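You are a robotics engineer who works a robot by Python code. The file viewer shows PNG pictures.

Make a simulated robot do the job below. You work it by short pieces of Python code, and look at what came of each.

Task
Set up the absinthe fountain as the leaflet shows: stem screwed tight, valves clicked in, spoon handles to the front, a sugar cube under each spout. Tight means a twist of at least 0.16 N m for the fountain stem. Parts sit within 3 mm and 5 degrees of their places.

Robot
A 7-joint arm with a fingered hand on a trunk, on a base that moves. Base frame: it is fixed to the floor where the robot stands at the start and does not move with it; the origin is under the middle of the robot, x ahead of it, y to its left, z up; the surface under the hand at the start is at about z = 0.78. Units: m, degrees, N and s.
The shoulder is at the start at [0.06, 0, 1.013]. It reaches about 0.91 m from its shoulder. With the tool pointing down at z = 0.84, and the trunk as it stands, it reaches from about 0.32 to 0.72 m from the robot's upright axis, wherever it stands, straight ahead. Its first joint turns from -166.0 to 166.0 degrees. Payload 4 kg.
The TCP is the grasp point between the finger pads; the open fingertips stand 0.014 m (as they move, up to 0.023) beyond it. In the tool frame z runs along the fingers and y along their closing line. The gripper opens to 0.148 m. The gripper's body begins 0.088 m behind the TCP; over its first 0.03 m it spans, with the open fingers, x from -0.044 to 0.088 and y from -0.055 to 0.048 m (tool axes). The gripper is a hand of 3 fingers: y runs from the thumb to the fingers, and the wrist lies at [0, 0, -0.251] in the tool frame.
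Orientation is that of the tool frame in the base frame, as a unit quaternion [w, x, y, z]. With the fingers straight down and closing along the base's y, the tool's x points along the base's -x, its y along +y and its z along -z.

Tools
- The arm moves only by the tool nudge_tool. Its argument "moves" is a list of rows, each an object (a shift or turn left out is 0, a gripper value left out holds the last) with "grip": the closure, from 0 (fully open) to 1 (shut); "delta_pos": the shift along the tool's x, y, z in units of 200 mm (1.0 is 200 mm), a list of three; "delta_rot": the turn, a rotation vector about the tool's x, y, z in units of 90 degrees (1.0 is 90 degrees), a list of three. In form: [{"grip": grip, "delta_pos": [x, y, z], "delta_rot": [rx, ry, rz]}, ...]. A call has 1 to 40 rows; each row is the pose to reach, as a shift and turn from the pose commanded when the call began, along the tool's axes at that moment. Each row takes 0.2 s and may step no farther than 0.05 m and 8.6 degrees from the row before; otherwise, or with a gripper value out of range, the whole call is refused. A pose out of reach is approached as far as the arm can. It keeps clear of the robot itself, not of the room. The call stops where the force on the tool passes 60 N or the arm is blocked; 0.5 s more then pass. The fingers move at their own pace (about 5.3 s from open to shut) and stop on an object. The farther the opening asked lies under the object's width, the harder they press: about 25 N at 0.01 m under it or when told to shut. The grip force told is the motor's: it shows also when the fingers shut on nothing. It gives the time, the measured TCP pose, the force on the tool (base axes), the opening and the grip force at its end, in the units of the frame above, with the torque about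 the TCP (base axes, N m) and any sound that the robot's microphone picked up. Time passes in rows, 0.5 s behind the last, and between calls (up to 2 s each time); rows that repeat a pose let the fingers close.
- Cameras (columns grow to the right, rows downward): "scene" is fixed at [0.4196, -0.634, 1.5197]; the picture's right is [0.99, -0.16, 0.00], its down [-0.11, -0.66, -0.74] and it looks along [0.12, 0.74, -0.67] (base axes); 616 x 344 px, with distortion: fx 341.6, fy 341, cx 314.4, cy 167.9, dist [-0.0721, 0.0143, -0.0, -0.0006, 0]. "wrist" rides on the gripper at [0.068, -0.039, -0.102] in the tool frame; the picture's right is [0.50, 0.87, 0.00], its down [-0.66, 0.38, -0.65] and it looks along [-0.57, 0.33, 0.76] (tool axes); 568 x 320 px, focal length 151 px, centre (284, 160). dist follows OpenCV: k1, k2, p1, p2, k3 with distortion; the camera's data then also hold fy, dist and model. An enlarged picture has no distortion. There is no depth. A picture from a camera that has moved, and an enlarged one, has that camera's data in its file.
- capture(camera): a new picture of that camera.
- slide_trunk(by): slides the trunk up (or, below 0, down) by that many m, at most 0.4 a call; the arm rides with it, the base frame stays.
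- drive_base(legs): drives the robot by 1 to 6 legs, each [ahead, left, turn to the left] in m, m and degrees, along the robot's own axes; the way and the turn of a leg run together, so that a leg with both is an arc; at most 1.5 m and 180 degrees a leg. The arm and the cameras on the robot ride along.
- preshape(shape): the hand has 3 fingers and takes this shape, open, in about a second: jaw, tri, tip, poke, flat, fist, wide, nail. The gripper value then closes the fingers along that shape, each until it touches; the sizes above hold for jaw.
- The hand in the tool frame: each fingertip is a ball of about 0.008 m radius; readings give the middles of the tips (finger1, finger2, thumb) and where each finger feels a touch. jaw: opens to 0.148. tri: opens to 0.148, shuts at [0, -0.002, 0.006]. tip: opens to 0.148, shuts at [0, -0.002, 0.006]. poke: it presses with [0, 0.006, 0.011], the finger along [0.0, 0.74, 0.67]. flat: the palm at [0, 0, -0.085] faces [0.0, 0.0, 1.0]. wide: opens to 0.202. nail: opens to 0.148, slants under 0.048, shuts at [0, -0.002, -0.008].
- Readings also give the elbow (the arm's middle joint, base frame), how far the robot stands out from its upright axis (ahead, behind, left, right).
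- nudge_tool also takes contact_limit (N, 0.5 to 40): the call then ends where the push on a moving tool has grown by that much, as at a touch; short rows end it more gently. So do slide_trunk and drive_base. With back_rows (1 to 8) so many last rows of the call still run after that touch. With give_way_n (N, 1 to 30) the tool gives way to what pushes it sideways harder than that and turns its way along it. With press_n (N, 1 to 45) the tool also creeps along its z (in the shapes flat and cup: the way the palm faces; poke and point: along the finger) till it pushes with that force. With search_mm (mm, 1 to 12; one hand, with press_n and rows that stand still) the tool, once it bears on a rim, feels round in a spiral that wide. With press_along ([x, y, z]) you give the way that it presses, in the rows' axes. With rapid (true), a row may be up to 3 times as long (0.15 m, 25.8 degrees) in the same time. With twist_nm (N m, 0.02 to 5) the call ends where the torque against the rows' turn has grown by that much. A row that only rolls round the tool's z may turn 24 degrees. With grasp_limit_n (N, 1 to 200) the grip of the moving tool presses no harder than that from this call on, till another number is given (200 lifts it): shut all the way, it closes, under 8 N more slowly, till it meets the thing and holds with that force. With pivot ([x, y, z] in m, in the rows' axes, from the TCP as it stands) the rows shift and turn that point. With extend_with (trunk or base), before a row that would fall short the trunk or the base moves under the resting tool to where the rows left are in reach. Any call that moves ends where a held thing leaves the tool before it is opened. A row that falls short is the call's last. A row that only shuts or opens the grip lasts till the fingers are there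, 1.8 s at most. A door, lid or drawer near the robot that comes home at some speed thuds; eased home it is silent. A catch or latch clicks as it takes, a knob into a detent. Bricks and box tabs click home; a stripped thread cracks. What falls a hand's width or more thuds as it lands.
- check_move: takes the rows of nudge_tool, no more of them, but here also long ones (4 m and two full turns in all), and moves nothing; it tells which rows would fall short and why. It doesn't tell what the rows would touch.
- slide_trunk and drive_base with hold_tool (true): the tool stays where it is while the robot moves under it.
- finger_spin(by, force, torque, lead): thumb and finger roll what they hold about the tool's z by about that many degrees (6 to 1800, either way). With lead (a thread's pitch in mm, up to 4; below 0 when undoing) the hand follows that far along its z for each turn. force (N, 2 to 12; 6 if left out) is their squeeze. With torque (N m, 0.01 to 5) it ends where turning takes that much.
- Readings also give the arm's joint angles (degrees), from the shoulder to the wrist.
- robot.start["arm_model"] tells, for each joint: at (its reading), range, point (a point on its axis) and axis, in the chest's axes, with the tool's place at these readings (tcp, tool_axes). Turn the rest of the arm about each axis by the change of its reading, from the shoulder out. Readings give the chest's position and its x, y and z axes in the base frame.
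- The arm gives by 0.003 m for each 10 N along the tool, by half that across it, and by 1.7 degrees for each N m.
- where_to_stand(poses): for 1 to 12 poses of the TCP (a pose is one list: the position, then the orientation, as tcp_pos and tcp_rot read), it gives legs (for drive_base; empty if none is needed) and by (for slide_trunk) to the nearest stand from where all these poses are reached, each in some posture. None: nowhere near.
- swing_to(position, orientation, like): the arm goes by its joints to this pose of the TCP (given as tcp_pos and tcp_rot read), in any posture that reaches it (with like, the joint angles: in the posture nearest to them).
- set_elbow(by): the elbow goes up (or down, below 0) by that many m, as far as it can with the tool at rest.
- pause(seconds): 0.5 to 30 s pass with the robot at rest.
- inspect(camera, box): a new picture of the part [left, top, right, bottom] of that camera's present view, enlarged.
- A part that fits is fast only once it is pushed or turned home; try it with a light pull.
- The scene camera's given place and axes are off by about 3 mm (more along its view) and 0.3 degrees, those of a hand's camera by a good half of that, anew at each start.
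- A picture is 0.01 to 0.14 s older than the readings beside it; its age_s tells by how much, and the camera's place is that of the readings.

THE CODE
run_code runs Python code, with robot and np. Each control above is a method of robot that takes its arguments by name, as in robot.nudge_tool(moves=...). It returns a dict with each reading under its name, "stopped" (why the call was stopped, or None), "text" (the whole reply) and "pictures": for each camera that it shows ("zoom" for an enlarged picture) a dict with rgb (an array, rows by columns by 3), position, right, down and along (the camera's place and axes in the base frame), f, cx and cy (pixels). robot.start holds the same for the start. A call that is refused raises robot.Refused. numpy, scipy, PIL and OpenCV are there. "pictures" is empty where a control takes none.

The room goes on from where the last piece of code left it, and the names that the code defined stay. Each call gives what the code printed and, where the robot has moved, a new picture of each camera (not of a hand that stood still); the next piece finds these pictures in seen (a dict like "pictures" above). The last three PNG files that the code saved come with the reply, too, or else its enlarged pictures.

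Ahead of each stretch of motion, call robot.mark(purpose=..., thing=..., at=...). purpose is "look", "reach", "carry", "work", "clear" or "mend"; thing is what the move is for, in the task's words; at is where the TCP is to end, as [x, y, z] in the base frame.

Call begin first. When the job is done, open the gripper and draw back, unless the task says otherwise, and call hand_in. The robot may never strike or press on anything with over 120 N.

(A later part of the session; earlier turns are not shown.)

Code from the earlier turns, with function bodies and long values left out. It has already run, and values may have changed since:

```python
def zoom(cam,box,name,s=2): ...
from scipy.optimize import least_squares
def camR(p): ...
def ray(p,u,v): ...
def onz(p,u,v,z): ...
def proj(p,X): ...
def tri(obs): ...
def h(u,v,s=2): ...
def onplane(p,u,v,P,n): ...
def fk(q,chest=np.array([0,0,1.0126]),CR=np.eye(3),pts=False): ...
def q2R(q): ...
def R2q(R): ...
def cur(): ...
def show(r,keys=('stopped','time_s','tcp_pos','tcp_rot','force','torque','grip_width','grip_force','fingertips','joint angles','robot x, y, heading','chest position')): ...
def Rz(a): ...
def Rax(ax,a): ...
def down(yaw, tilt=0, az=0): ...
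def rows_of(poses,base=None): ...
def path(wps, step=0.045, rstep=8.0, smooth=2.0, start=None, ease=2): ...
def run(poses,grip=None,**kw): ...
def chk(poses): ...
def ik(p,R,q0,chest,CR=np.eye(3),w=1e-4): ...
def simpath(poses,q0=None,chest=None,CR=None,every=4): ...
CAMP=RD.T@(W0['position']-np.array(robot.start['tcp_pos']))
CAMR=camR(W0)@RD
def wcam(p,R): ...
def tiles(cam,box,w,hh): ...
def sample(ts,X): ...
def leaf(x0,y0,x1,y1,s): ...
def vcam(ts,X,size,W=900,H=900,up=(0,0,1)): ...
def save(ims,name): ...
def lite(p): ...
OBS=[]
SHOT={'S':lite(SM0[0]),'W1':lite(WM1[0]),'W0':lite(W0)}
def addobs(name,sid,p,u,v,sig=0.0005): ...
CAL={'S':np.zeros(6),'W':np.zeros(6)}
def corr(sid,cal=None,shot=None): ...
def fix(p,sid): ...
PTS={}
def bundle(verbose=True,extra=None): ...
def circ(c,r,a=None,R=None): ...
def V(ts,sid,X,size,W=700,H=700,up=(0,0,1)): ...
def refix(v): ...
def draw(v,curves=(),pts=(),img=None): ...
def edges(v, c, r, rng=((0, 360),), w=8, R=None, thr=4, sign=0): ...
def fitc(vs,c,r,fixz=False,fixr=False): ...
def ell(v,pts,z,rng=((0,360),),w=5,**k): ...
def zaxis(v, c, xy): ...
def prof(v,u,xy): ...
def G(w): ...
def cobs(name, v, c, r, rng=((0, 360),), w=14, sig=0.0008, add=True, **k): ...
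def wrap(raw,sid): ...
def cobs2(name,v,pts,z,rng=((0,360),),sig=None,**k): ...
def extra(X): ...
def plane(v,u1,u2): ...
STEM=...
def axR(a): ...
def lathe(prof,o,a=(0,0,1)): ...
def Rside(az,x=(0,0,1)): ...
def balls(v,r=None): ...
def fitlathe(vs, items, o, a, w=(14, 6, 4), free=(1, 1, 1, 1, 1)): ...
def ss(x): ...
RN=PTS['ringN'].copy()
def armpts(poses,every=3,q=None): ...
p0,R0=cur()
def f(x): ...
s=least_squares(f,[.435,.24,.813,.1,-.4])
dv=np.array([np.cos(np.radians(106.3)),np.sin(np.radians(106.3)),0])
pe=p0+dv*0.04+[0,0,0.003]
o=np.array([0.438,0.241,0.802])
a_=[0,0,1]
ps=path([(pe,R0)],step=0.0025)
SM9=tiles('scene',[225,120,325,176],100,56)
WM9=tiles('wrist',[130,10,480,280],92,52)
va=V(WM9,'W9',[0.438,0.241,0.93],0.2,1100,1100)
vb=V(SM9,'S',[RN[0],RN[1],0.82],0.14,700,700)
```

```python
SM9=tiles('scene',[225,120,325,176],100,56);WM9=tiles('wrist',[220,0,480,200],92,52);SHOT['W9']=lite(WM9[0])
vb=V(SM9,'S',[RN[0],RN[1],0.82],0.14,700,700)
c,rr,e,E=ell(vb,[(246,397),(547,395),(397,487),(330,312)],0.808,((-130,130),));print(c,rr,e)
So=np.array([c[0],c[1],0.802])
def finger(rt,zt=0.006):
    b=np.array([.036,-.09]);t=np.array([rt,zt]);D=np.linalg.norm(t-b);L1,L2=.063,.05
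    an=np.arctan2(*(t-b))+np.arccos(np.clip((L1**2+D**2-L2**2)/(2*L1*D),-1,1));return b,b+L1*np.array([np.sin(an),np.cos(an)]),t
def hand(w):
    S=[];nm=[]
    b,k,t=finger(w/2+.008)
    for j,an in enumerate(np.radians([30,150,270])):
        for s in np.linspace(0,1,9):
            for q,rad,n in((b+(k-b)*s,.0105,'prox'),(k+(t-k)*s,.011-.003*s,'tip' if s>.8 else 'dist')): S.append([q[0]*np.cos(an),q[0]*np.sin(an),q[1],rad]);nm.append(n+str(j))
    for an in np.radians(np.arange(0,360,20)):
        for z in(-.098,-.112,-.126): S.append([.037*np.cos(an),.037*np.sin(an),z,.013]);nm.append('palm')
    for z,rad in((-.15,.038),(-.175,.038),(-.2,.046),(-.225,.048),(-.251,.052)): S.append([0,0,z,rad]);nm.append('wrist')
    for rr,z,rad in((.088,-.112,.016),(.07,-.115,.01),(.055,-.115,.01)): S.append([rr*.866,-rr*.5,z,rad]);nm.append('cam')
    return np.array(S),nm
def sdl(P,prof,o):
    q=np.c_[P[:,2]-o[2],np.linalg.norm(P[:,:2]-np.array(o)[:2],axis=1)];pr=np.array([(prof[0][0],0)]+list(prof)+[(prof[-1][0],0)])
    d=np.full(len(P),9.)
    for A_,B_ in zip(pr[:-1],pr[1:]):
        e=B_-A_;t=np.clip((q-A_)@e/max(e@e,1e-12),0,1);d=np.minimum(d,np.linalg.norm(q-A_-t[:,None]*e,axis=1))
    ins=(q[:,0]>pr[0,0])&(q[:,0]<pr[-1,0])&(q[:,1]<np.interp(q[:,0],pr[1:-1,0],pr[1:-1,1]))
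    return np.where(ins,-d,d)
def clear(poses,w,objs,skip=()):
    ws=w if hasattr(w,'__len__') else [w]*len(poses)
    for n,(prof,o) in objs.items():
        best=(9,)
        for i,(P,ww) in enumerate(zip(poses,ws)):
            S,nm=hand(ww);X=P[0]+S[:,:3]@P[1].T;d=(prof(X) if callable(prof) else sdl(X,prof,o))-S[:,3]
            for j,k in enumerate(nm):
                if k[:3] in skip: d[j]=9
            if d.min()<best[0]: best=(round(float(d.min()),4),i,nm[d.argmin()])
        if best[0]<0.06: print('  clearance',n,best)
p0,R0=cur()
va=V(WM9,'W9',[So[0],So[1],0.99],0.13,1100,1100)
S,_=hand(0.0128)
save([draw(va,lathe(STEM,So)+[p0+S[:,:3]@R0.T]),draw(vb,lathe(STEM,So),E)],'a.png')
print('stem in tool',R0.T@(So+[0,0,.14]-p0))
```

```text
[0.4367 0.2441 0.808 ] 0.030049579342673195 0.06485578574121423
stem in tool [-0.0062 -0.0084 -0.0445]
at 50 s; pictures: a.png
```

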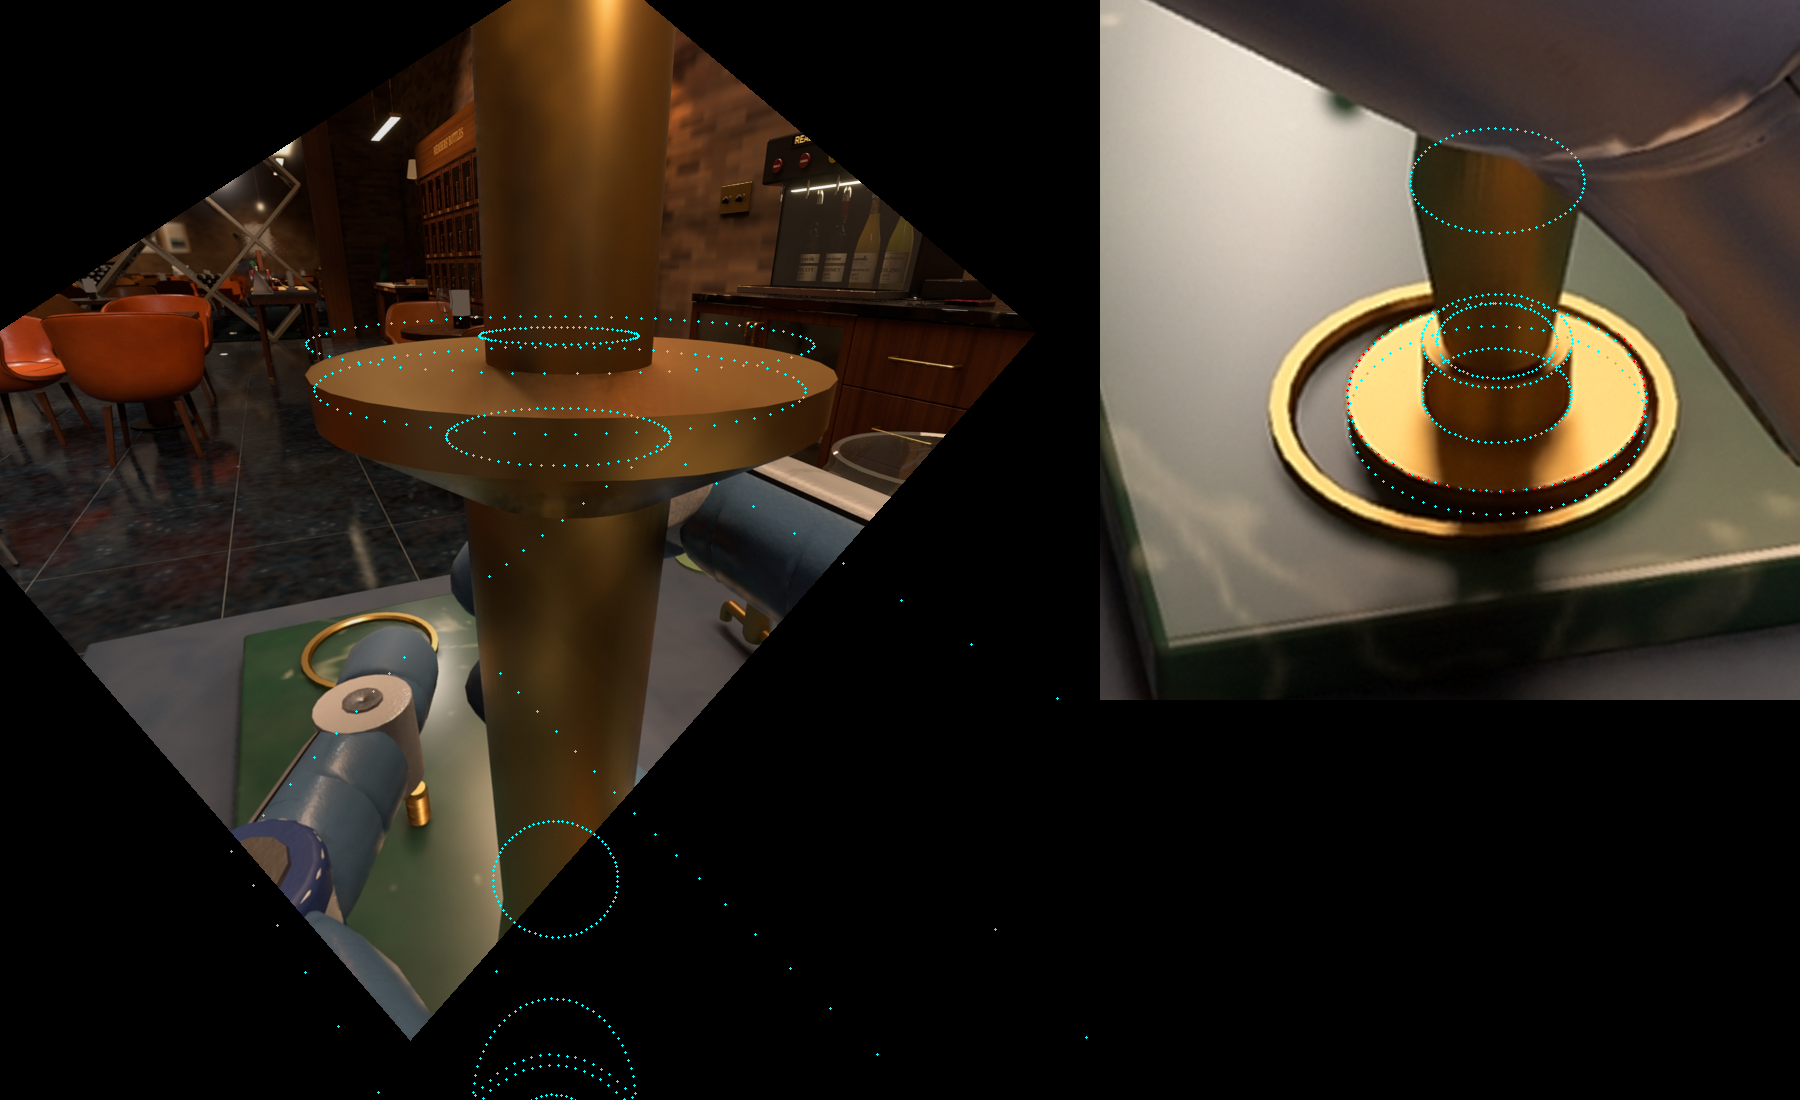

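```python
cobs2('fl9',va,[(306,376),(837,379),(570,418),(440,342),(700,342)],1.0095,((-100,140),),sig=.003)
cobs('foot9',vb,c,rr,((-130,130),),w=4,sig=.0003)
def extra(X):
    return [*(X['stemfl']-X['stemfoot'])[:2]/.0002,*(X['stemtop']-X['stemfoot'])[:2]/.0002,(X['bd1'][2]-X['bd2'][2])/.0004,(X['bd4'][2]-X['bd2'][2])/.0004,(X['sockN0'][2]-X['sockF0'][2])/.0003,(X['g1foot'][2]-X['g2foot'][2])/.0004,
      (X['ringN'][2]-X['ringF'][2])/.0002,*((X['ringN']+X['ringF'])/2-X['stud'])[:2]/.0002,(np.linalg.norm(X['ringN']-X['ringF'])-.27)/.0003,(X['stemtop'][2]-X['stemfoot'][2]-.234)/.0005,
      *((X['sockN0']+X['sockF0'])/2-X['jarrim0'])[:2]/.0003,*(X['jarfloor0']-X['jarrim0'])[:2]/.0003,(X['lab1'][2]-X['lab3'][2])/.0002,(X['lab2'][2]-X['lab4'][2])/.0002]
bundle(extra=extra)
vb=refix(vb);c,rr,e,E=ell(vb,[(246,397),(547,395),(397,487),(330,312)],PTS['lab3'][2]+.0057,((-130,130),));print(c,rr,e)
So=np.array([c[0],c[1],c[2]-.006])
def Rtool(az,tilt,roll=0):
    # tool z leans by tilt toward azimuth az; roll 0: tool x points forward/up
    z=np.array([np.cos(np.radians(az))*np.sin(np.radians(tilt)),np.sin(np.radians(az))*np.sin(np.radians(tilt)),-np.cos(np.radians(tilt))])
    y=np.array([np.sin(np.radians(az)),-np.cos(np.radians(az)),0]);return np.c_[np.cross(y,z),y,z]@Rz(roll)
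yv=Rtool(110,0)[:,1]
wps=[(So+[0,0,.175]+yv*.0145+Rtool(110,90)[:,2]*.02,Rtool(110,72)),(So+[0,0,.215]+yv*.0145,Rtool(110,35)),(So+[0,0,.225]+yv*.004,Rtool(110,8,-35)),(So+[0,0,.215],Rtool(110,0,-100)),(So+[0,0,.197],Rtool(110,0,-175))]
ps=[[p0+yv*.003,R0,G(0.10)]]+path(wps,step=0.02,rstep=7.5,start=(p0+yv*.003,R0))
clear(ps,0.10,{'stem':(STEM,So)});clear(ps[:3],0.05,{'stem':(STEM,So)});armpts(ps,5);chk(ps)
```

```text
fl9 W9 [0.4377 0.2437 1.0095] 0.02539 0.065 60
foot9 S [0.4367 0.244  0.808 ] 0.03001 0.058 65
S [-3.3  1.6  0.3] [-0.12  0.18 -0.04]
W [-2.   0.8  1.3] [ 0.16  0.07 -0.08]
W0 [0.3 0.  0.4] [ 0.01 -0.02 -0.  ]
W1 [ 0.2  0.  -0.7] [-0.   -0.04  0.02]
W2 [-0.3 -0.2 -0.2] [-0.01  0.   -0.01]
W5 [-0.2  0.   0.3] [ 0.01  0.01 -0.01]
W6 [0.1 0.1 0.1] [ 0. -0.  0.]
W9 [0. 0. 0.] [ 0.  0. -0.]
bd1 [ 0.4845 -0.2562  0.7889] [0.5 0.4 1.5] [0.8, 0.6, 0.4, 0.9]
bd2 [0.4467 0.0001 0.7889] [0.4 0.5 1.4] [0.4, 0.5, 2.5, 0.5]
bd3 [ 0.6319 -0.2352  0.791 ] [0.9 1.  2.3] [0.2, 0.1]
bd4 [0.5946 0.0218 0.7889] [0.6 0.8 1.5] [0.3, 0.3]
c1a [ 0.5528 -0.2136  0.8043] [0.5 0.4 1.5] [0.7, 0.6, 0.3]
c1b [ 0.5654 -0.2224  0.8039] [0.5 0.4 1.5] [1.0, 0.6, 1.1]
c1c [ 0.5559 -0.2348  0.8042] [0.5 0.4 1.5] [1.0, 0.9, 0.5]
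c1d [ 0.5432 -0.2263  0.805 ] [0.5 0.4 1.5] [0.1, 0.2, 0.0]
g1foot [ 0.3638 -0.0421  0.7841] [0.4 0.5 1.4] [0.4, 0.8]
g2foot [0.6655 0.6217 0.7838] [0.6 1.  1.4] [0.5, 0.9, 0.6]
hole [0.4206 0.259  0.8293] [0.6 0.9 1.6] [0.7, 0.9]
jarfloor0 [0.6356 0.3827 0.8205] [0.5 0.5 1.4] [0.2, 0.2]
jarrim0 [0.6355 0.3827 0.9456] [0.4 0.5 1.3] [0.4, 0.4, 0.5]
lab1 [0.4389 0.4398 0.8015] [0.7 1.  1.3] [0.5, 0.4]
lab2 [0.4631 0.4439 0.8017] [0.5 0.6 1.3] [0.4, 0.7, 0.4]
lab3 [0.4609 0.3317 0.8015] [0.4 0.4 1.3] [0.4, 0.4, 0.5]
lab4 [0.4847 0.3362 0.8017] [0.4 0.4 1.3] [0.2, 0.3, 0.2]
lf [0.6257 0.1082 0.7824] [1.1 1.9 2.3] [0.7, 0.9]
ringF [0.3779 0.5088 0.8046] [0.5 0.4 1.3] [0.5, 0.1]
ringN [0.4322 0.2444 0.8046] [0.3 0.4 1.3] [0.5, 1.0]
sockF0 [0.6269 0.482  0.8265] [0.5 0.7 1.4] [0.3, 0.4, 0.0]
sockN0 [0.6442 0.2834 0.8265] [0.6 0.8 1.4] [0.7, 0.8]
spA [ 0.5086 -0.0863  0.8016] [0.5 0.5 1.5] [0.3, 0.3, 0.3]
spB [ 0.4997 -0.0268  0.8015] [0.4 0.5 1.5] [0.6, 0.4, 0.6]
stemfl [ 0.4218 -0.2957  0.9924] [0.5 0.4 1.4] [0.4, 0.4]
stemfoot [ 0.4218 -0.2957  0.7887] [0.5 0.4 1.4] [0.3, 0.2, 0.8]
stemtop [ 0.4218 -0.2957  1.0223] [0.5 0.4 1.3] [0.7, 0.1, 0.3]
stud [0.4051 0.3765 0.8185] [0.3 0.4 1.2] [0.1, 0.5, 0.7, 0.4]
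valve1 [ 0.5147 -0.2215  0.829 ] [0.5 0.4 1.5] [0.4, 0.2, 0.3]
[0.4366 0.2442 0.8072] 0.030073833914697368 0.0747339649386572
  clearance stem (0.0082, 0, 'prox0')
  clearance stem (0.005, 1, 'prox0')
0 [0.432 0.29  0.944] [ 22.  74.  38.  97.  46.  63. -58.] elbow [ 0.38 -0.1   1.21] wrist [0.516 0.055 0.967] 0.0
5 [0.446 0.261 0.992] [ 17.  47.  33. 104.  41.  55. -41.] elbow [ 0.32 -0.06  1.35] wrist [0.519 0.062 1.126] 0.0
10 [0.447 0.248 1.019] [ -0.  30.  24. 103.  19.  52. -22.] elbow [0.26 0.01 1.42] wrist [0.492 0.146 1.244] 0.0
15 [0.44  0.245 1.025] [-11.  25.  23. 104.  -3.  52. -29.] elbow [0.23 0.05 1.44] wrist [0.453 0.217 1.274] 0.0
20 [0.438 0.245 1.019] [ -9.  27.  29. 103. -13.  54. -56.] elbow [0.24 0.05 1.43] wrist [0.446 0.236 1.27 ] 0.0
25 [0.437 0.244 1.012] [ -5.  29.  36. 104. -21.  53. -86.] elbow [0.25 0.04 1.43] wrist [0.437 0.244 1.263] 0.0
30 [0.437 0.244 1.004] [   0.   32.   44.  105.  -27.   54. -117.] elbow [0.26 0.02 1.42] wrist [0.437 0.244 1.254] 0.0
34 [0.437 0.244 0.998] [   4.   35.   48.  105.  -32.   55. -136.] elbow [0.27 0.01 1.41] wrist [0.437 0.244 1.249] 0.0
35 every row is in reach
fingertips at the last pose, as now bent (base frame): [[0.434, 0.228, 0.993], [0.426, 0.253, 0.993], [0.452, 0.247, 0.993]]
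at 50 s; pictures: scene, wrist
```

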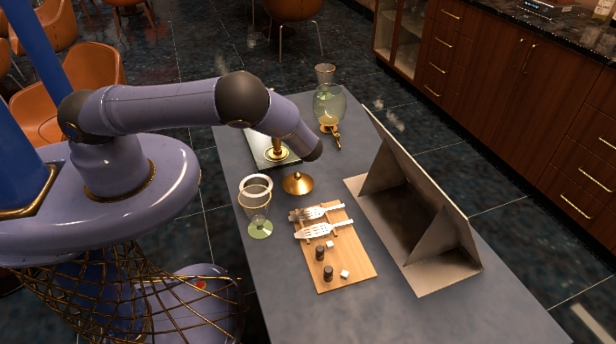

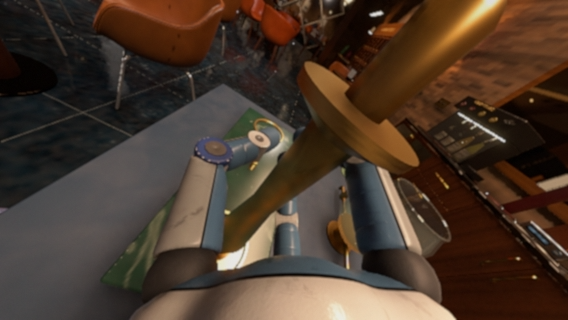

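```python
zv=Rtool(110,90)[:,2]
wps=[(So+[0,0,.155]+yv*.017+zv*.015,Rtool(110,80)),(So+[0,0,.21]+yv*.016,Rtool(110,38)),(So+[0,0,.225]+yv*.004,Rtool(110,8,-35)),(So+[0,0,.215],Rtool(110,0,-100)),(So+[0,0,.197],Rtool(110,0,-180))]
ps=path(wps,step=0.02,rstep=7.5)
cl=[]
for i,P in enumerate(ps):
    S,nm=hand(min(.11,0.06+i*.0056));cl.append(int(1000*(sdl(P[0]+S[:,:3]@P[1].T,STEM,So)-S[:,3]).min()))
print(cl)
assert min(cl)>=2 and min(cl[3:])>=10
robot.mark(purpose='mend',thing='fountain stem',at=ps[-1][0].tolist())
ps=[[p0,R0,G(0.11)]]+ps;ps[-8][2]=G(0.07)
r=run(ps)
SM10=tiles('scene',[225,50,325,176],100,56);WM10=tiles('wrist',[238,55,330,190],92,52);SHOT['W10']=lite(WM10[0])
va=V(WM10,'W10',So+[0,0,.19],0.12,800,1000,up=(0,1,0));vb=V(SM10,'S',So+[0,0,.13],0.27,700,1000)
save([draw(va,lathe(STEM,So)),draw(vb,lathe(STEM,So))],'a.png')
```

```text
[5, 10, 12, 15, 16, 14, 10, 10, 13, 18, 20, 22, 24, 26, 27, 28, 28, 29, 29, 30, 30, 30, 30, 30, 30, 31, 31, 31, 31, 31, 32, 32, 33, 33, 33]
stopped: None; time_s: 58.9; tcp_pos: [0.4375, 0.2424, 0.9995]; tcp_rot: [0.001, 0.82, -0.573, -0.002]; force: [-0.4, 0.0, -0.2]; torque: [0.0, 0.04, 0.0]; grip_width: 0.07; grip_force: 0.0; fingertips: [[0.037, 0.0211, 0.0052], [-0.0371, 0.0207, 0.0046], [0.001, -0.0429, 0.006]]; joint angles: [4.6, 35.2, 49.2, 104.9, -31.9, 55.1, -141.4]; robot x, y, heading: [-0.0054, 0.0025, 0.1]; chest position: [0.0002, -0.0007, 1.1482]
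   extra {"joints allow a turn about the tool's z of": [360.0, -50.0]}
at 59 s; pictures: scene, wrist, a.png
```

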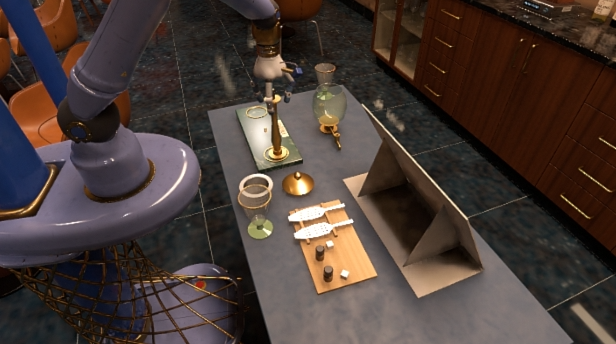

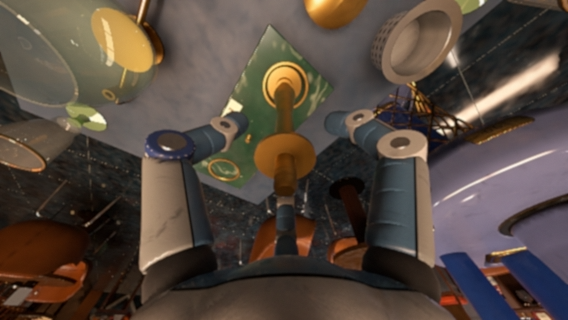

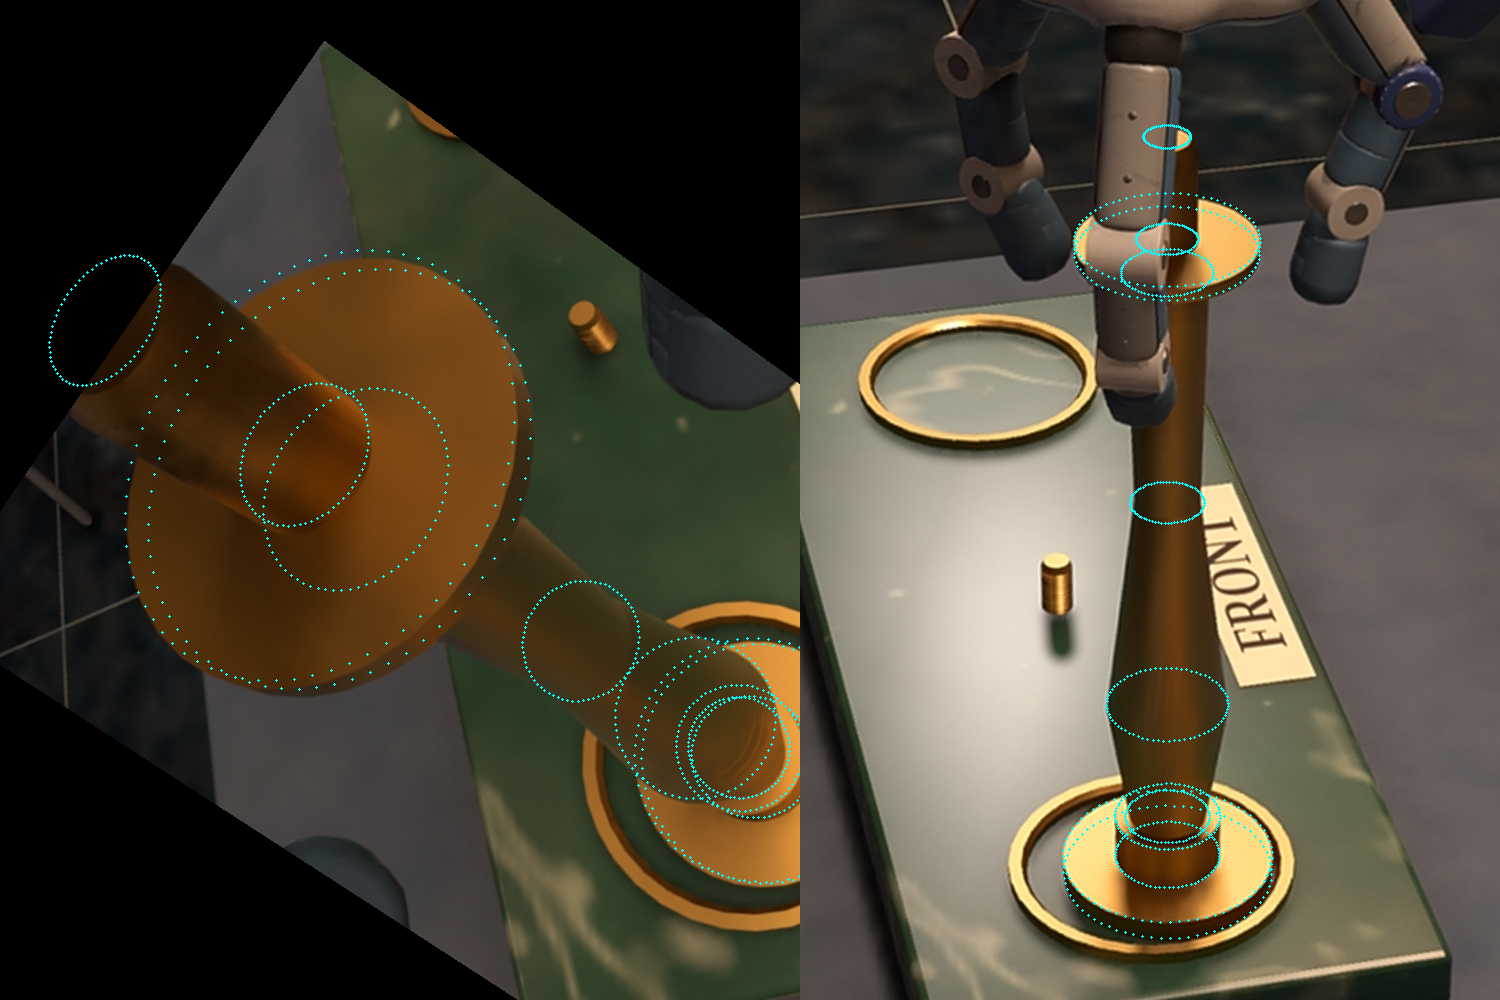

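```python
Rg=Rtool(110,0,-180);pg=np.array([0.4366,0.2439,0.9965])
robot.mark(purpose='reach',thing='fountain stem',at=pg.tolist())
r=run([[pg,Rg,None],[pg,Rg,1.0],[pg,Rg,1.0],[pg,Rg,1.0],[pg,Rg,1.0]],grasp_limit_n=20)
if r.get('touch') and all(t is not None for t in r['touch']):
    robot.mark(purpose='carry',thing='fountain stem',at=[0.405,0.3765,1.015])
    ps=path([(pg+[0,0,.003],Rg)],step=0.004);r=run(ps+[ps[-1]]*2)
SM10=tiles('scene',[225,50,325,176],100,56);WM10=tiles('wrist',[238,55,330,205],92,52);SHOT['W10']=lite(WM10[0])
va=V(WM10,'W10',So+[0,0,.19],0.13,1100,1000,up=(0,1,0));vb=V(SM10,'S',So+[0,0,.13],0.27,700,1000)
save([draw(va,lathe(STEM,So+[0,0,.002])),draw(vb,lathe(STEM,So+[0,0,.002]))],'a.png')
```

```text
stopped: None; time_s: 62.8; tcp_pos: [0.4358, 0.2438, 0.9944]; tcp_rot: [0.002, 0.818, -0.575, -0.002]; force: [-1.9, -0.7, 0.3]; torque: [-0.1, 0.28, -0.01]; grip_width: 0.0222; grip_force: 14.1; fingertips: [[0.0126, 0.0079, 0.0058], [-0.0128, 0.008, 0.0056], [0.0001, -0.02, 0.0053]]; joint angles: [3.8, 35.6, 48.8, 104.9, -32.4, 54.8, -140.7]; robot x, y, heading: [-0.0054, 0.0025, 0.1]; chest position: [0.0004, -0.0006, 1.1481]
   extra {'mean force': [-1.04, -0.71, 0.03], 'touch': [[0.009, 0.005, 0.0057], [-0.0085, 0.0038, 0.0055], [0.0009, -0.0237, -0.0122]], "joints allow a turn about the tool's z of": [360.0, -50.0]}
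stopped: None; time_s: 64.1; tcp_pos: [0.4367, 0.2455, 1.0]; tcp_rot: [0.0, 0.818, -0.575, 0.001]; force: [0.6, 0.1, -6.2]; torque: [-0.06, 0.09, -0.01]; grip_width: 0.0216; grip_force: 20.2; fingertips: [[0.0126, 0.0079, 0.0058], [-0.0117, 0.008, 0.0039], [0.0, -0.0179, 0.0038]]; joint angles: [4.2, 35.0, 49.2, 104.9, -32.1, 55.1, -140.9]; robot x, y, heading: [-0.0054, 0.0025, 0.1]; chest position: [0.0005, -0.0005, 1.1482]
   extra {'mean force': [0.24, -0.12, -5.76], 'touch': [[0.0098, 0.005, 0.0042], [-0.0075, 0.0049, 0.0049], [0.0007, -0.0142, 0.0024]], "joints allow a turn about the tool's z of": [360.0, -50.0]}
at 64 s; pictures: scene, wrist, a.png
```

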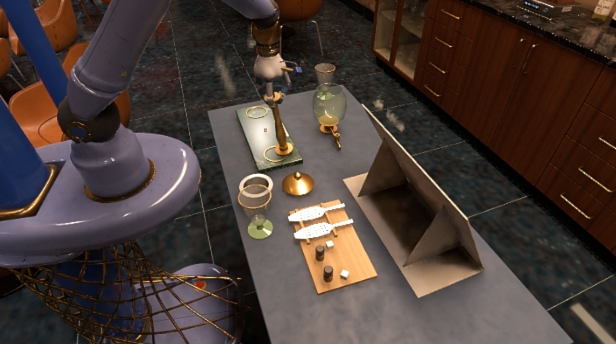

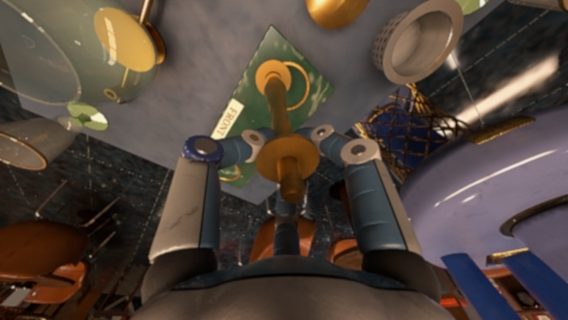

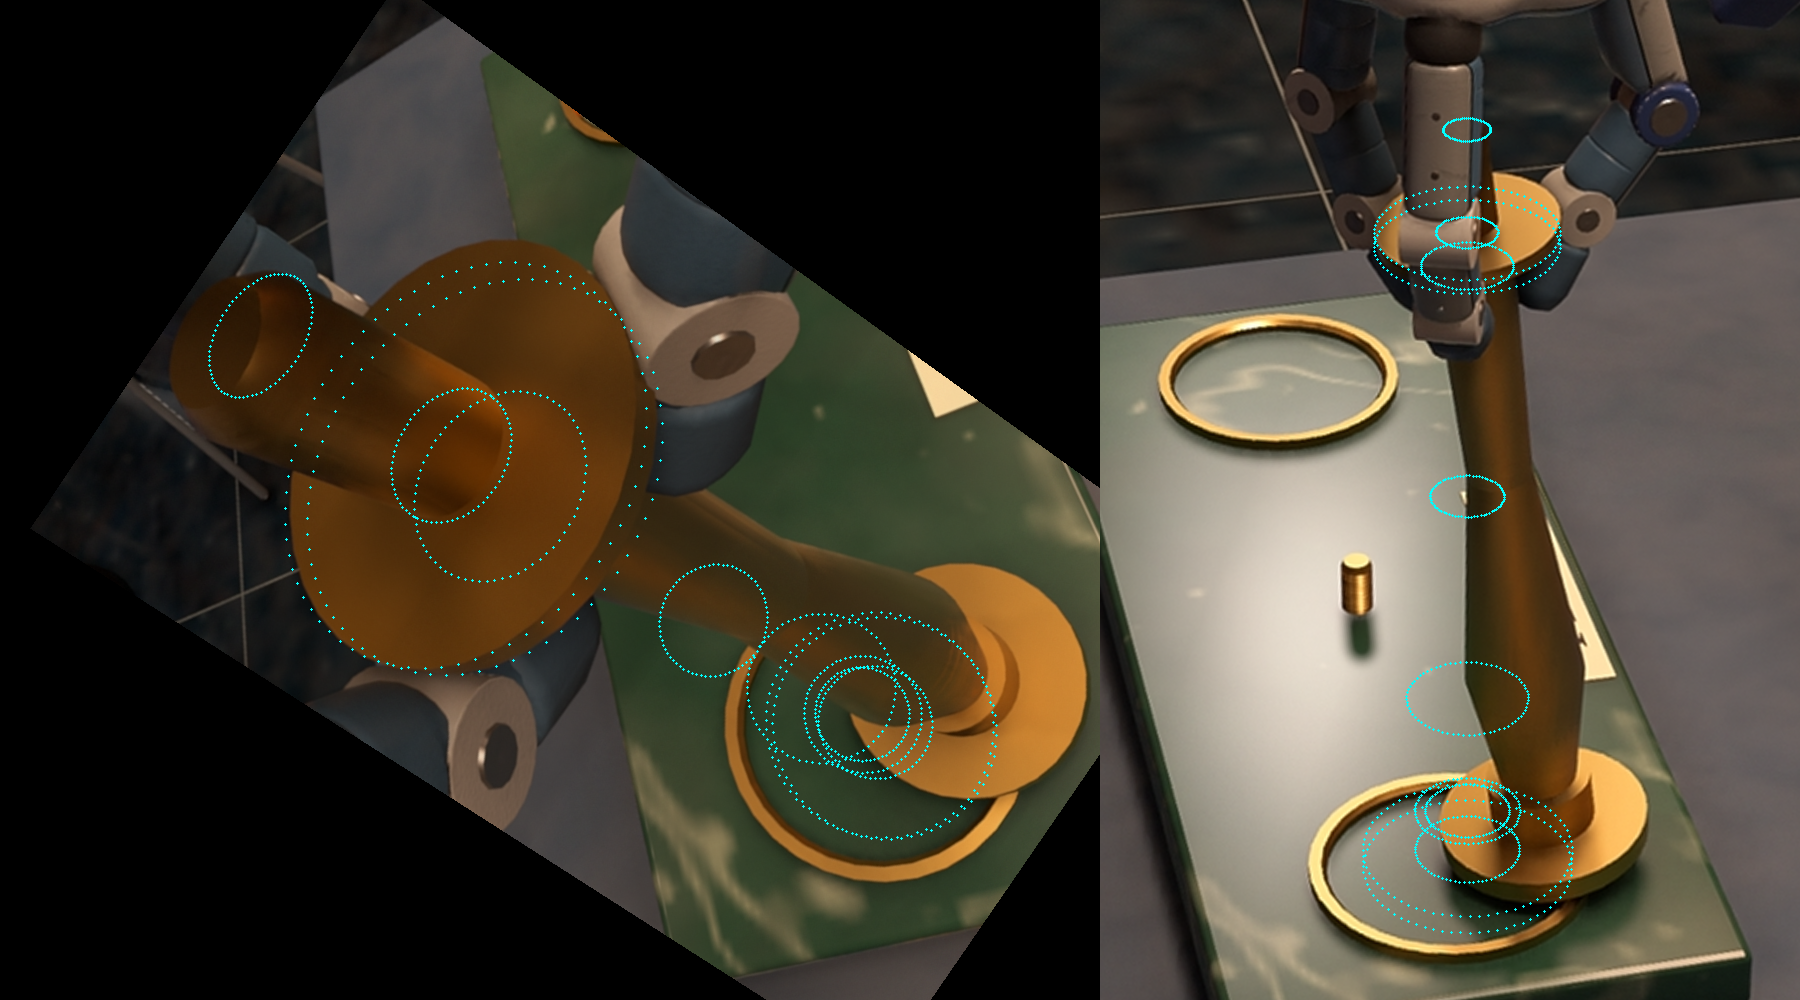

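```python
NS=[10]
def shots(sbox,wbox):
    NS[0]+=1;sid='W%d'%NS[0]
    sm=tiles('scene',sbox,100,56) if sbox else None;wm=tiles('wrist',wbox,92,52) if wbox else None
    if wm: SHOT[sid]=lite(wm[0])
    return sm,wm,sid
def stemfit(o,a,sbox,name='a.png',w=(25,10,5)):
    sm,wm,sid=shots(sbox,[238,45,330,205]);a=np.array(a,float)/np.linalg.norm(a)
    v0=V(wm,sid,o+a*.006,0.12,500,500,up=(0,1,0));v1=V(wm,sid,o+a*.21,0.075,500,500,up=(0,1,0));v2=V(sm,'S',o+a*.115,0.27,600,1000)
    o,a,E=fitlathe([v0,v1,v2],[(0,.006,.03,((-120,120),)),(1,.21,.024,((70,150),(-150,-70))),(2,.006,.03,((-130,130),)),(2,.21,.024,((50,150),(-150,-50)))],o,a,w=w)
    save([np.vstack([draw(v0,lathe(STEM[1:2],o,a),E[0]),draw(v1,lathe(STEM[9:10],o,a),E[1])]),draw(v2,lathe(STEM,o,a)+[circ(PTS['stud'],.004)],E[2])],name)
    p0,R0=cur();print('in tool',R0.T@(o-p0),R0.T@a,'tilt',np.degrees(np.arccos(a[2])).round(2));return o,a
ft,e1=tri([(va,968,680),(vb,1545-1100,815)]);fl,e2=tri([(va,462,455),(vb,1467-1100,226)]);print(ft,e1,fl,e2,np.linalg.norm(fl-ft))
a_=(fl-ft)/np.linalg.norm(fl-ft)
o,a_=stemfit(ft-.006*a_,a_,[225,70,325,176],w=(12,6,4))
```

```text
[0.4609 0.2522 0.8142] [1.7, 1.7] [0.4375 0.2442 1.0139] [1.2, 1.2] 0.20126179963135749
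fit [0.4606 0.2532 0.8076] [-0.1128 -0.0428  0.9927] med px 0.95 [60, 40, 62, 48]
in tool [ 0.0005 -0.0249  0.1924] [ 0.0037  0.1195 -0.9928] tilt 6.93
at 64 s; pictures: a.png
```

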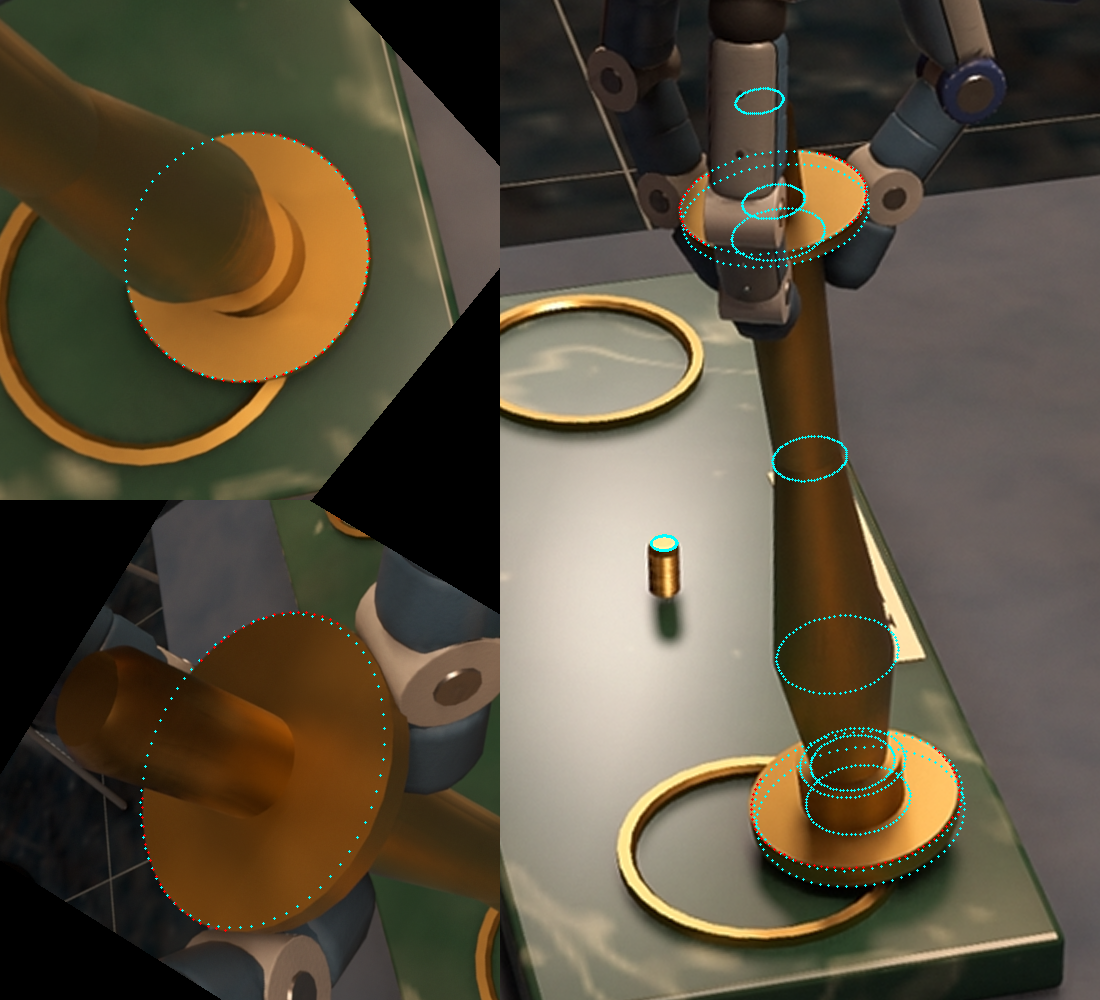

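```python
p0,R0=cur();oT=R0.T@(o-p0);aT=R0.T@a_
STUD=PTS['stud'].copy()
R1=axR(a_).T@R0;p1=STUD+[0,0,.006]-R1@oT
robot.mark(purpose='carry',thing='fountain stem',at=p1.tolist())
ps=path([(p0+[0,0,.03],R0),(p1+[0.004,-.02,.012],R1),(p1,R1)],step=0.014,rstep=2,ease=3)
r=run(ps)
```

```text
stopped: None; time_s: 67.8; tcp_pos: [0.4041, 0.3741, 1.0195]; tcp_rot: [0.044, 0.819, -0.571, -0.03]; force: [-1.4, 0.0, -6.3]; torque: [-0.02, 0.0, 0.0]; grip_width: 0.0215; grip_force: 20.0; fingertips: [[0.0125, 0.0074, 0.005], [-0.0112, 0.0082, 0.0053], [0.0, -0.0179, 0.0038]]; joint angles: [-16.7, 45.8, 48.1, 82.2, -30.5, 71.8, -132.3]; robot x, y, heading: [-0.0054, 0.0025, 0.1]; chest position: [0.0004, -0.0004, 1.1482]
   extra {'touch': [[0.0104, 0.0051, 0.0035], [-0.008, 0.0051, 0.0048], [0.0008, -0.0125, 0.0035]], "joints allow a turn about the tool's z of": [360.0, -50.0]}
at 68 s; pictures: scene, wrist
```

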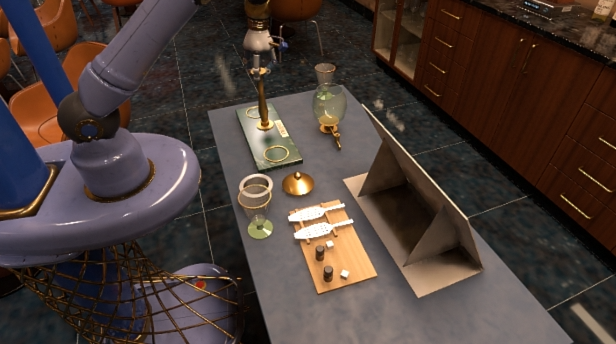

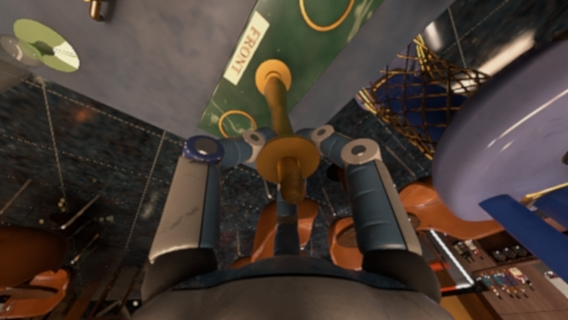

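```python
def stemfit(o,a,sbox,name='a.png',w=(25,10,5),H=.209):
    sm,wm,sid=shots(sbox,[238,45,330,205]);a=np.array(a,float)/np.linalg.norm(a)
    v0=V(wm,sid,o+a*.006,0.12,500,500,up=(0,1,0));v1=V(wm,sid,o+a*.21,0.075,500,500,up=(0,1,0));v2=V(sm,'S',o+a*.115,0.27,600,1000)
    o,a,E=fitlathe([v0,v1,v2],[(0,.006,.03,((-120,120),)),(1,H,.024,((70,150),(-150,-70))),(2,.006,.03,((-130,130),)),(2,H,.024,((50,150),(-150,-50)))],o,a,w=w)
    cobs('foot',v0,o+a*.006,.03,((-120,120),),w=6,add=False);cobs('foot',v2,o+a*.006,.03,((-130,130),),w=6,add=False)
    save([np.vstack([draw(v0,lathe(STEM[1:2],o,a),E[0]),draw(v1,lathe([(H,.024)],o,a),E[1])]),draw(v2,lathe(STEM[:2]+[(H,.024)],o,a)+[circ(PTS['stud'],.004)],E[2])],name)
    p0,R0=cur();print('in tool',R0.T@(o-p0),R0.T@a,'tilt',np.degrees(np.arccos(a[2])).round(2));return o,a
p0,R0=cur();o,a_=stemfit(p0+R0@oT,R0@aT,[215,50,315,156]);print('stud',STUD)
```

```text
fit [0.4057 0.3745 0.8287] [-0.0094 -0.007   0.9999] med px 0.49 [60, 40, 65, 48]
foot W12 [0.4058 0.3744 0.8347] 0.02998 0.053 60
foot S [0.4054 0.3745 0.8347] 0.02997 0.127 65
in tool [-0.0001 -0.0219  0.1895] [ 0.0044  0.1175 -0.9931] tilt 0.67
stud [0.4051 0.3765 0.8185]
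at 68 s; pictures: a.png
```

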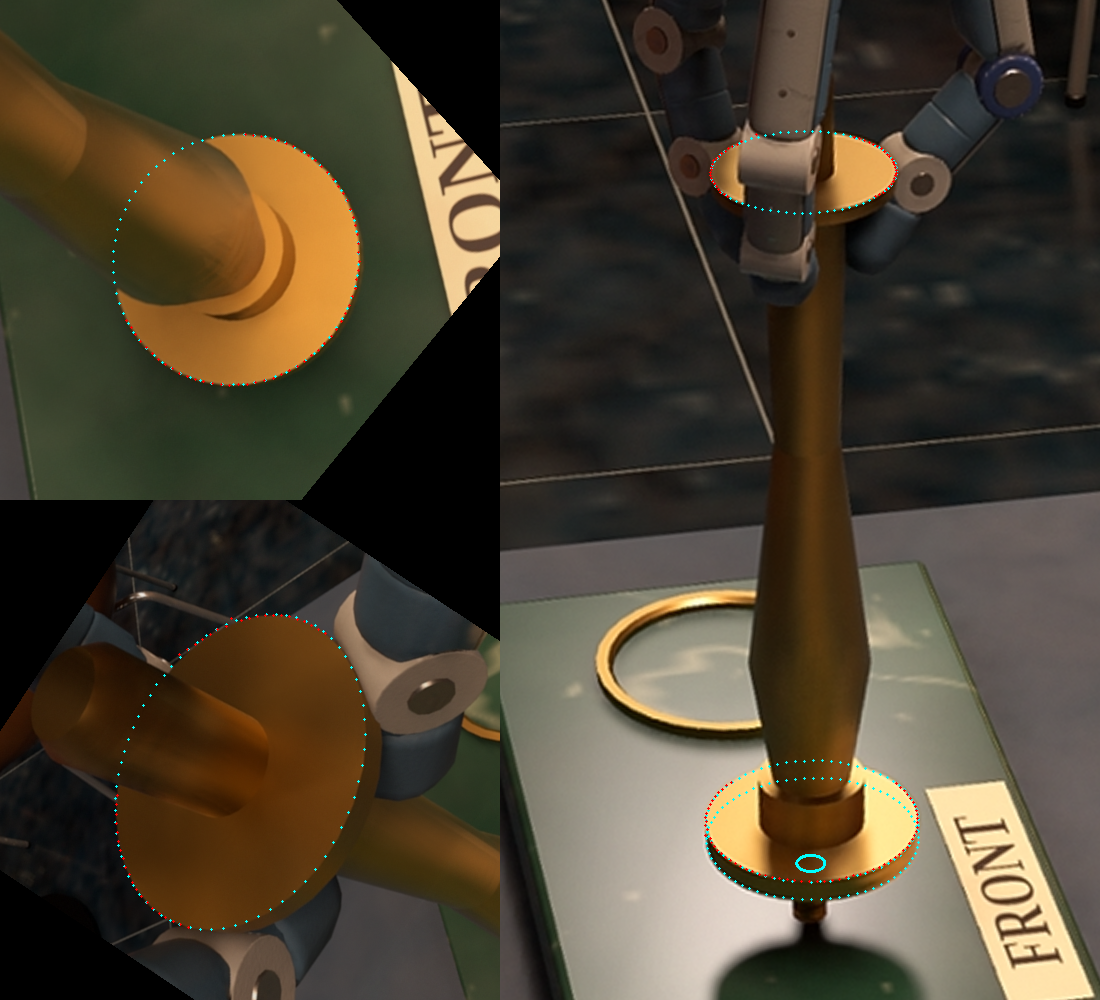

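```python
def tcp_from(p):
    R=camR(p).T@CAMR; return np.array(p['position'])-R@CAMP,R
print(CAMP)
for s in ('W1','W2','W3','W5','W6','W7','W8','W9','W10','W11','W12'): p,R=tcp_from(SHOT[s]);print(s,p,np.round(R2q(R),4))
rr=robot.capture(camera='wrist');print({k:v for k,v in rr.items() if k!='pictures'})
```

```text
[ 0.0673 -0.041  -0.1022]
W1 [ 0.779  -0.0744  1.1314] [-0.054   0.9632 -0.1615  0.2081]
W2 [ 0.4223 -0.2923  1.0714] [0.0007 0.3423 0.9396 0.0004]
W3 [ 0.4217 -0.2939  0.9951] [ 0.0011  0.342   0.9397 -0.0001]
W5 [0.3962 0.2874 1.0922] [-0.0019  0.7185 -0.6955  0.0011]
W6 [0.4492 0.3849 0.8805] [ 0.0064  0.7618  0.6477 -0.0091]
W7 [0.4473 0.3856 0.8297] [ 0.0072  0.7592  0.6508 -0.0033]
W8 [0.4491 0.3851 0.8412] [ 0.0074  0.7593  0.6507 -0.0035]
W9 [0.4308 0.2864 0.9445] [-0.5475  0.422   0.6072  0.3918]
W10 [0.4369 0.2433 1.0002] [ 0.0002  0.8194 -0.5732  0.0009]
W11 [0.4369 0.2433 1.0002] [ 0.0002  0.8194 -0.5732  0.0009]
W12 [0.4007 0.3724 1.0205] [ 0.0444  0.8195 -0.5706 -0.0297]
{'stopped': None, 'text': 'taken', 'taken': ''}
at 68 s; pictures: none, as the robot has not moved
```

```python
import inspect as _i
def bundle(verbose=True,extra=None):
    names=sorted({o[0] for o in OBS if sum(k[0]==o[0] for k in OBS)>1});ob=[o for o in OBS if o[0] in names];sids=sorted({o[1] for o in ob}-{'S'})
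    X0=[]
    for n in names:
        A_=np.zeros((3,3));b_=np.zeros(3)
        for o in ob:
            if o[0]==n: M=np.eye(3)-np.outer(o[3],o[3]);A_+=M;b_+=M@o[2]
        X0.append(PTS[n] if n in PTS else np.linalg.solve(A_,b_))
    keys=['S','W']+sids;nk=6*len(keys)
    sg=np.r_[[.003]*3,[.004]*3,[.0015]*3,[.003]*3,np.tile(np.r_[[.001]*3,[.0015]*3],len(sids))]
    def un(x): return {k:x[6*i:6*i+6] for i,k in enumerate(keys)},dict(zip(names,x[nk:].reshape(-1,3)))
    O=np.array([o[2] for o in ob]);Dd=np.array([o[3] for o in ob]);SG_=np.array([o[4] for o in ob])[:,None];ni=[names.index(o[0]) for o in ob];al=['S']+sids;si=[al.index(o[1]) for o in ob]
    def f(x):
        cal,X=un(x);cc=[corr(s,cal) for s in al];T=np.array([c[0] for c in cc])[si];RR=np.array([c[1] for c in cc])[si]
        v=x[nk:].reshape(-1,3)[ni]-O-T;v/=np.linalg.norm(v,axis=1)[:,None]
        return np.r_[x[:nk]/sg,(np.cross(v,np.einsum('nij,nj->ni',RR,Dd))/SG_).ravel(),extra(X) if extra else []]
    s=least_squares(f,np.r_[np.concatenate([CAL.get(k,np.zeros(6)) for k in keys]),np.ravel(X0)],x_scale=1e-3,loss='soft_l1',f_scale=2.5)
    cal,X=un(s.x);CAL.update(cal);PTS.update(X)
    for k in keys if verbose is True else keys[:2]: print(k,(cal[k][:3]*1000).round(1),np.degrees(cal[k][3:]).round(2))
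    sd=np.sqrt(np.diag(np.linalg.inv(s.jac.T@s.jac)))[nk:].reshape(-1,3);rr=np.linalg.norm(s.fun[nk:nk+3*len(ob)].reshape(-1,3),axis=1)
    for i,n in enumerate(names):
        if verbose is True or n in verbose: print(n,X[n].round(4),(sd[i]*1000).round(1),[round(float(r),1) for r,o in zip(rr,ob) if o[0]==n])
sm,wm,sid=shots([215,50,315,156],[195,0,365,205])
vv=V(wm,sid,STUD,0.33,800,1200,up=(0,1,0));v2=V(sm,'S',o+a_*.115,0.27,600,1000);v1=V(wm,sid,o+a_*.21,0.075,500,500,up=(0,1,0))
_,_,E1=cobs('ringN',vv,PTS['ringN'],.041,((-75,75),),w=9,sig=.0008);_,_,E2=cobs('ringF',vv,PTS['ringF'],.041,((40,130),(-100,-40)),w=9,sig=.001)
_,_,E3=cobs('foot12',vv,o+a_*.006,.03,((-120,120),),w=6,sig=.0005);cobs('foot12',v2,o+a_*.006,.03,((-130,130),),w=4,sig=.0002)
cobs('fl12',v1,o+a_*.209,.024,((70,150),(-150,-70)),w=6,sig=.001);cobs('fl12',v2,o+a_*.209,.024,((50,150),(-150,-50)),w=4,sig=.0003)
save([draw(vv,[np.array([PTS['lab%d'%i] for i in (1,2,3,4)])],np.r_[E1,E2,E3])],'a.png')
```

```text
ringN W13 [0.4325 0.2436 0.8046] 0.04076 0.033 20
ringF W13 [0.3778 0.5078 0.8046] 0.04101 0.073 33
foot12 W13 [0.4058 0.3744 0.8347] 0.02999 0.061 60
foot12 S [0.4054 0.3745 0.8347] 0.02997 0.114 65
fl12 W13 [0.404  0.373  1.0377] 0.02388 0.085 40
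fl12 S [0.4037 0.3735 1.0377] 0.02399 0.108 48
at 68 s; pictures: a.png
```

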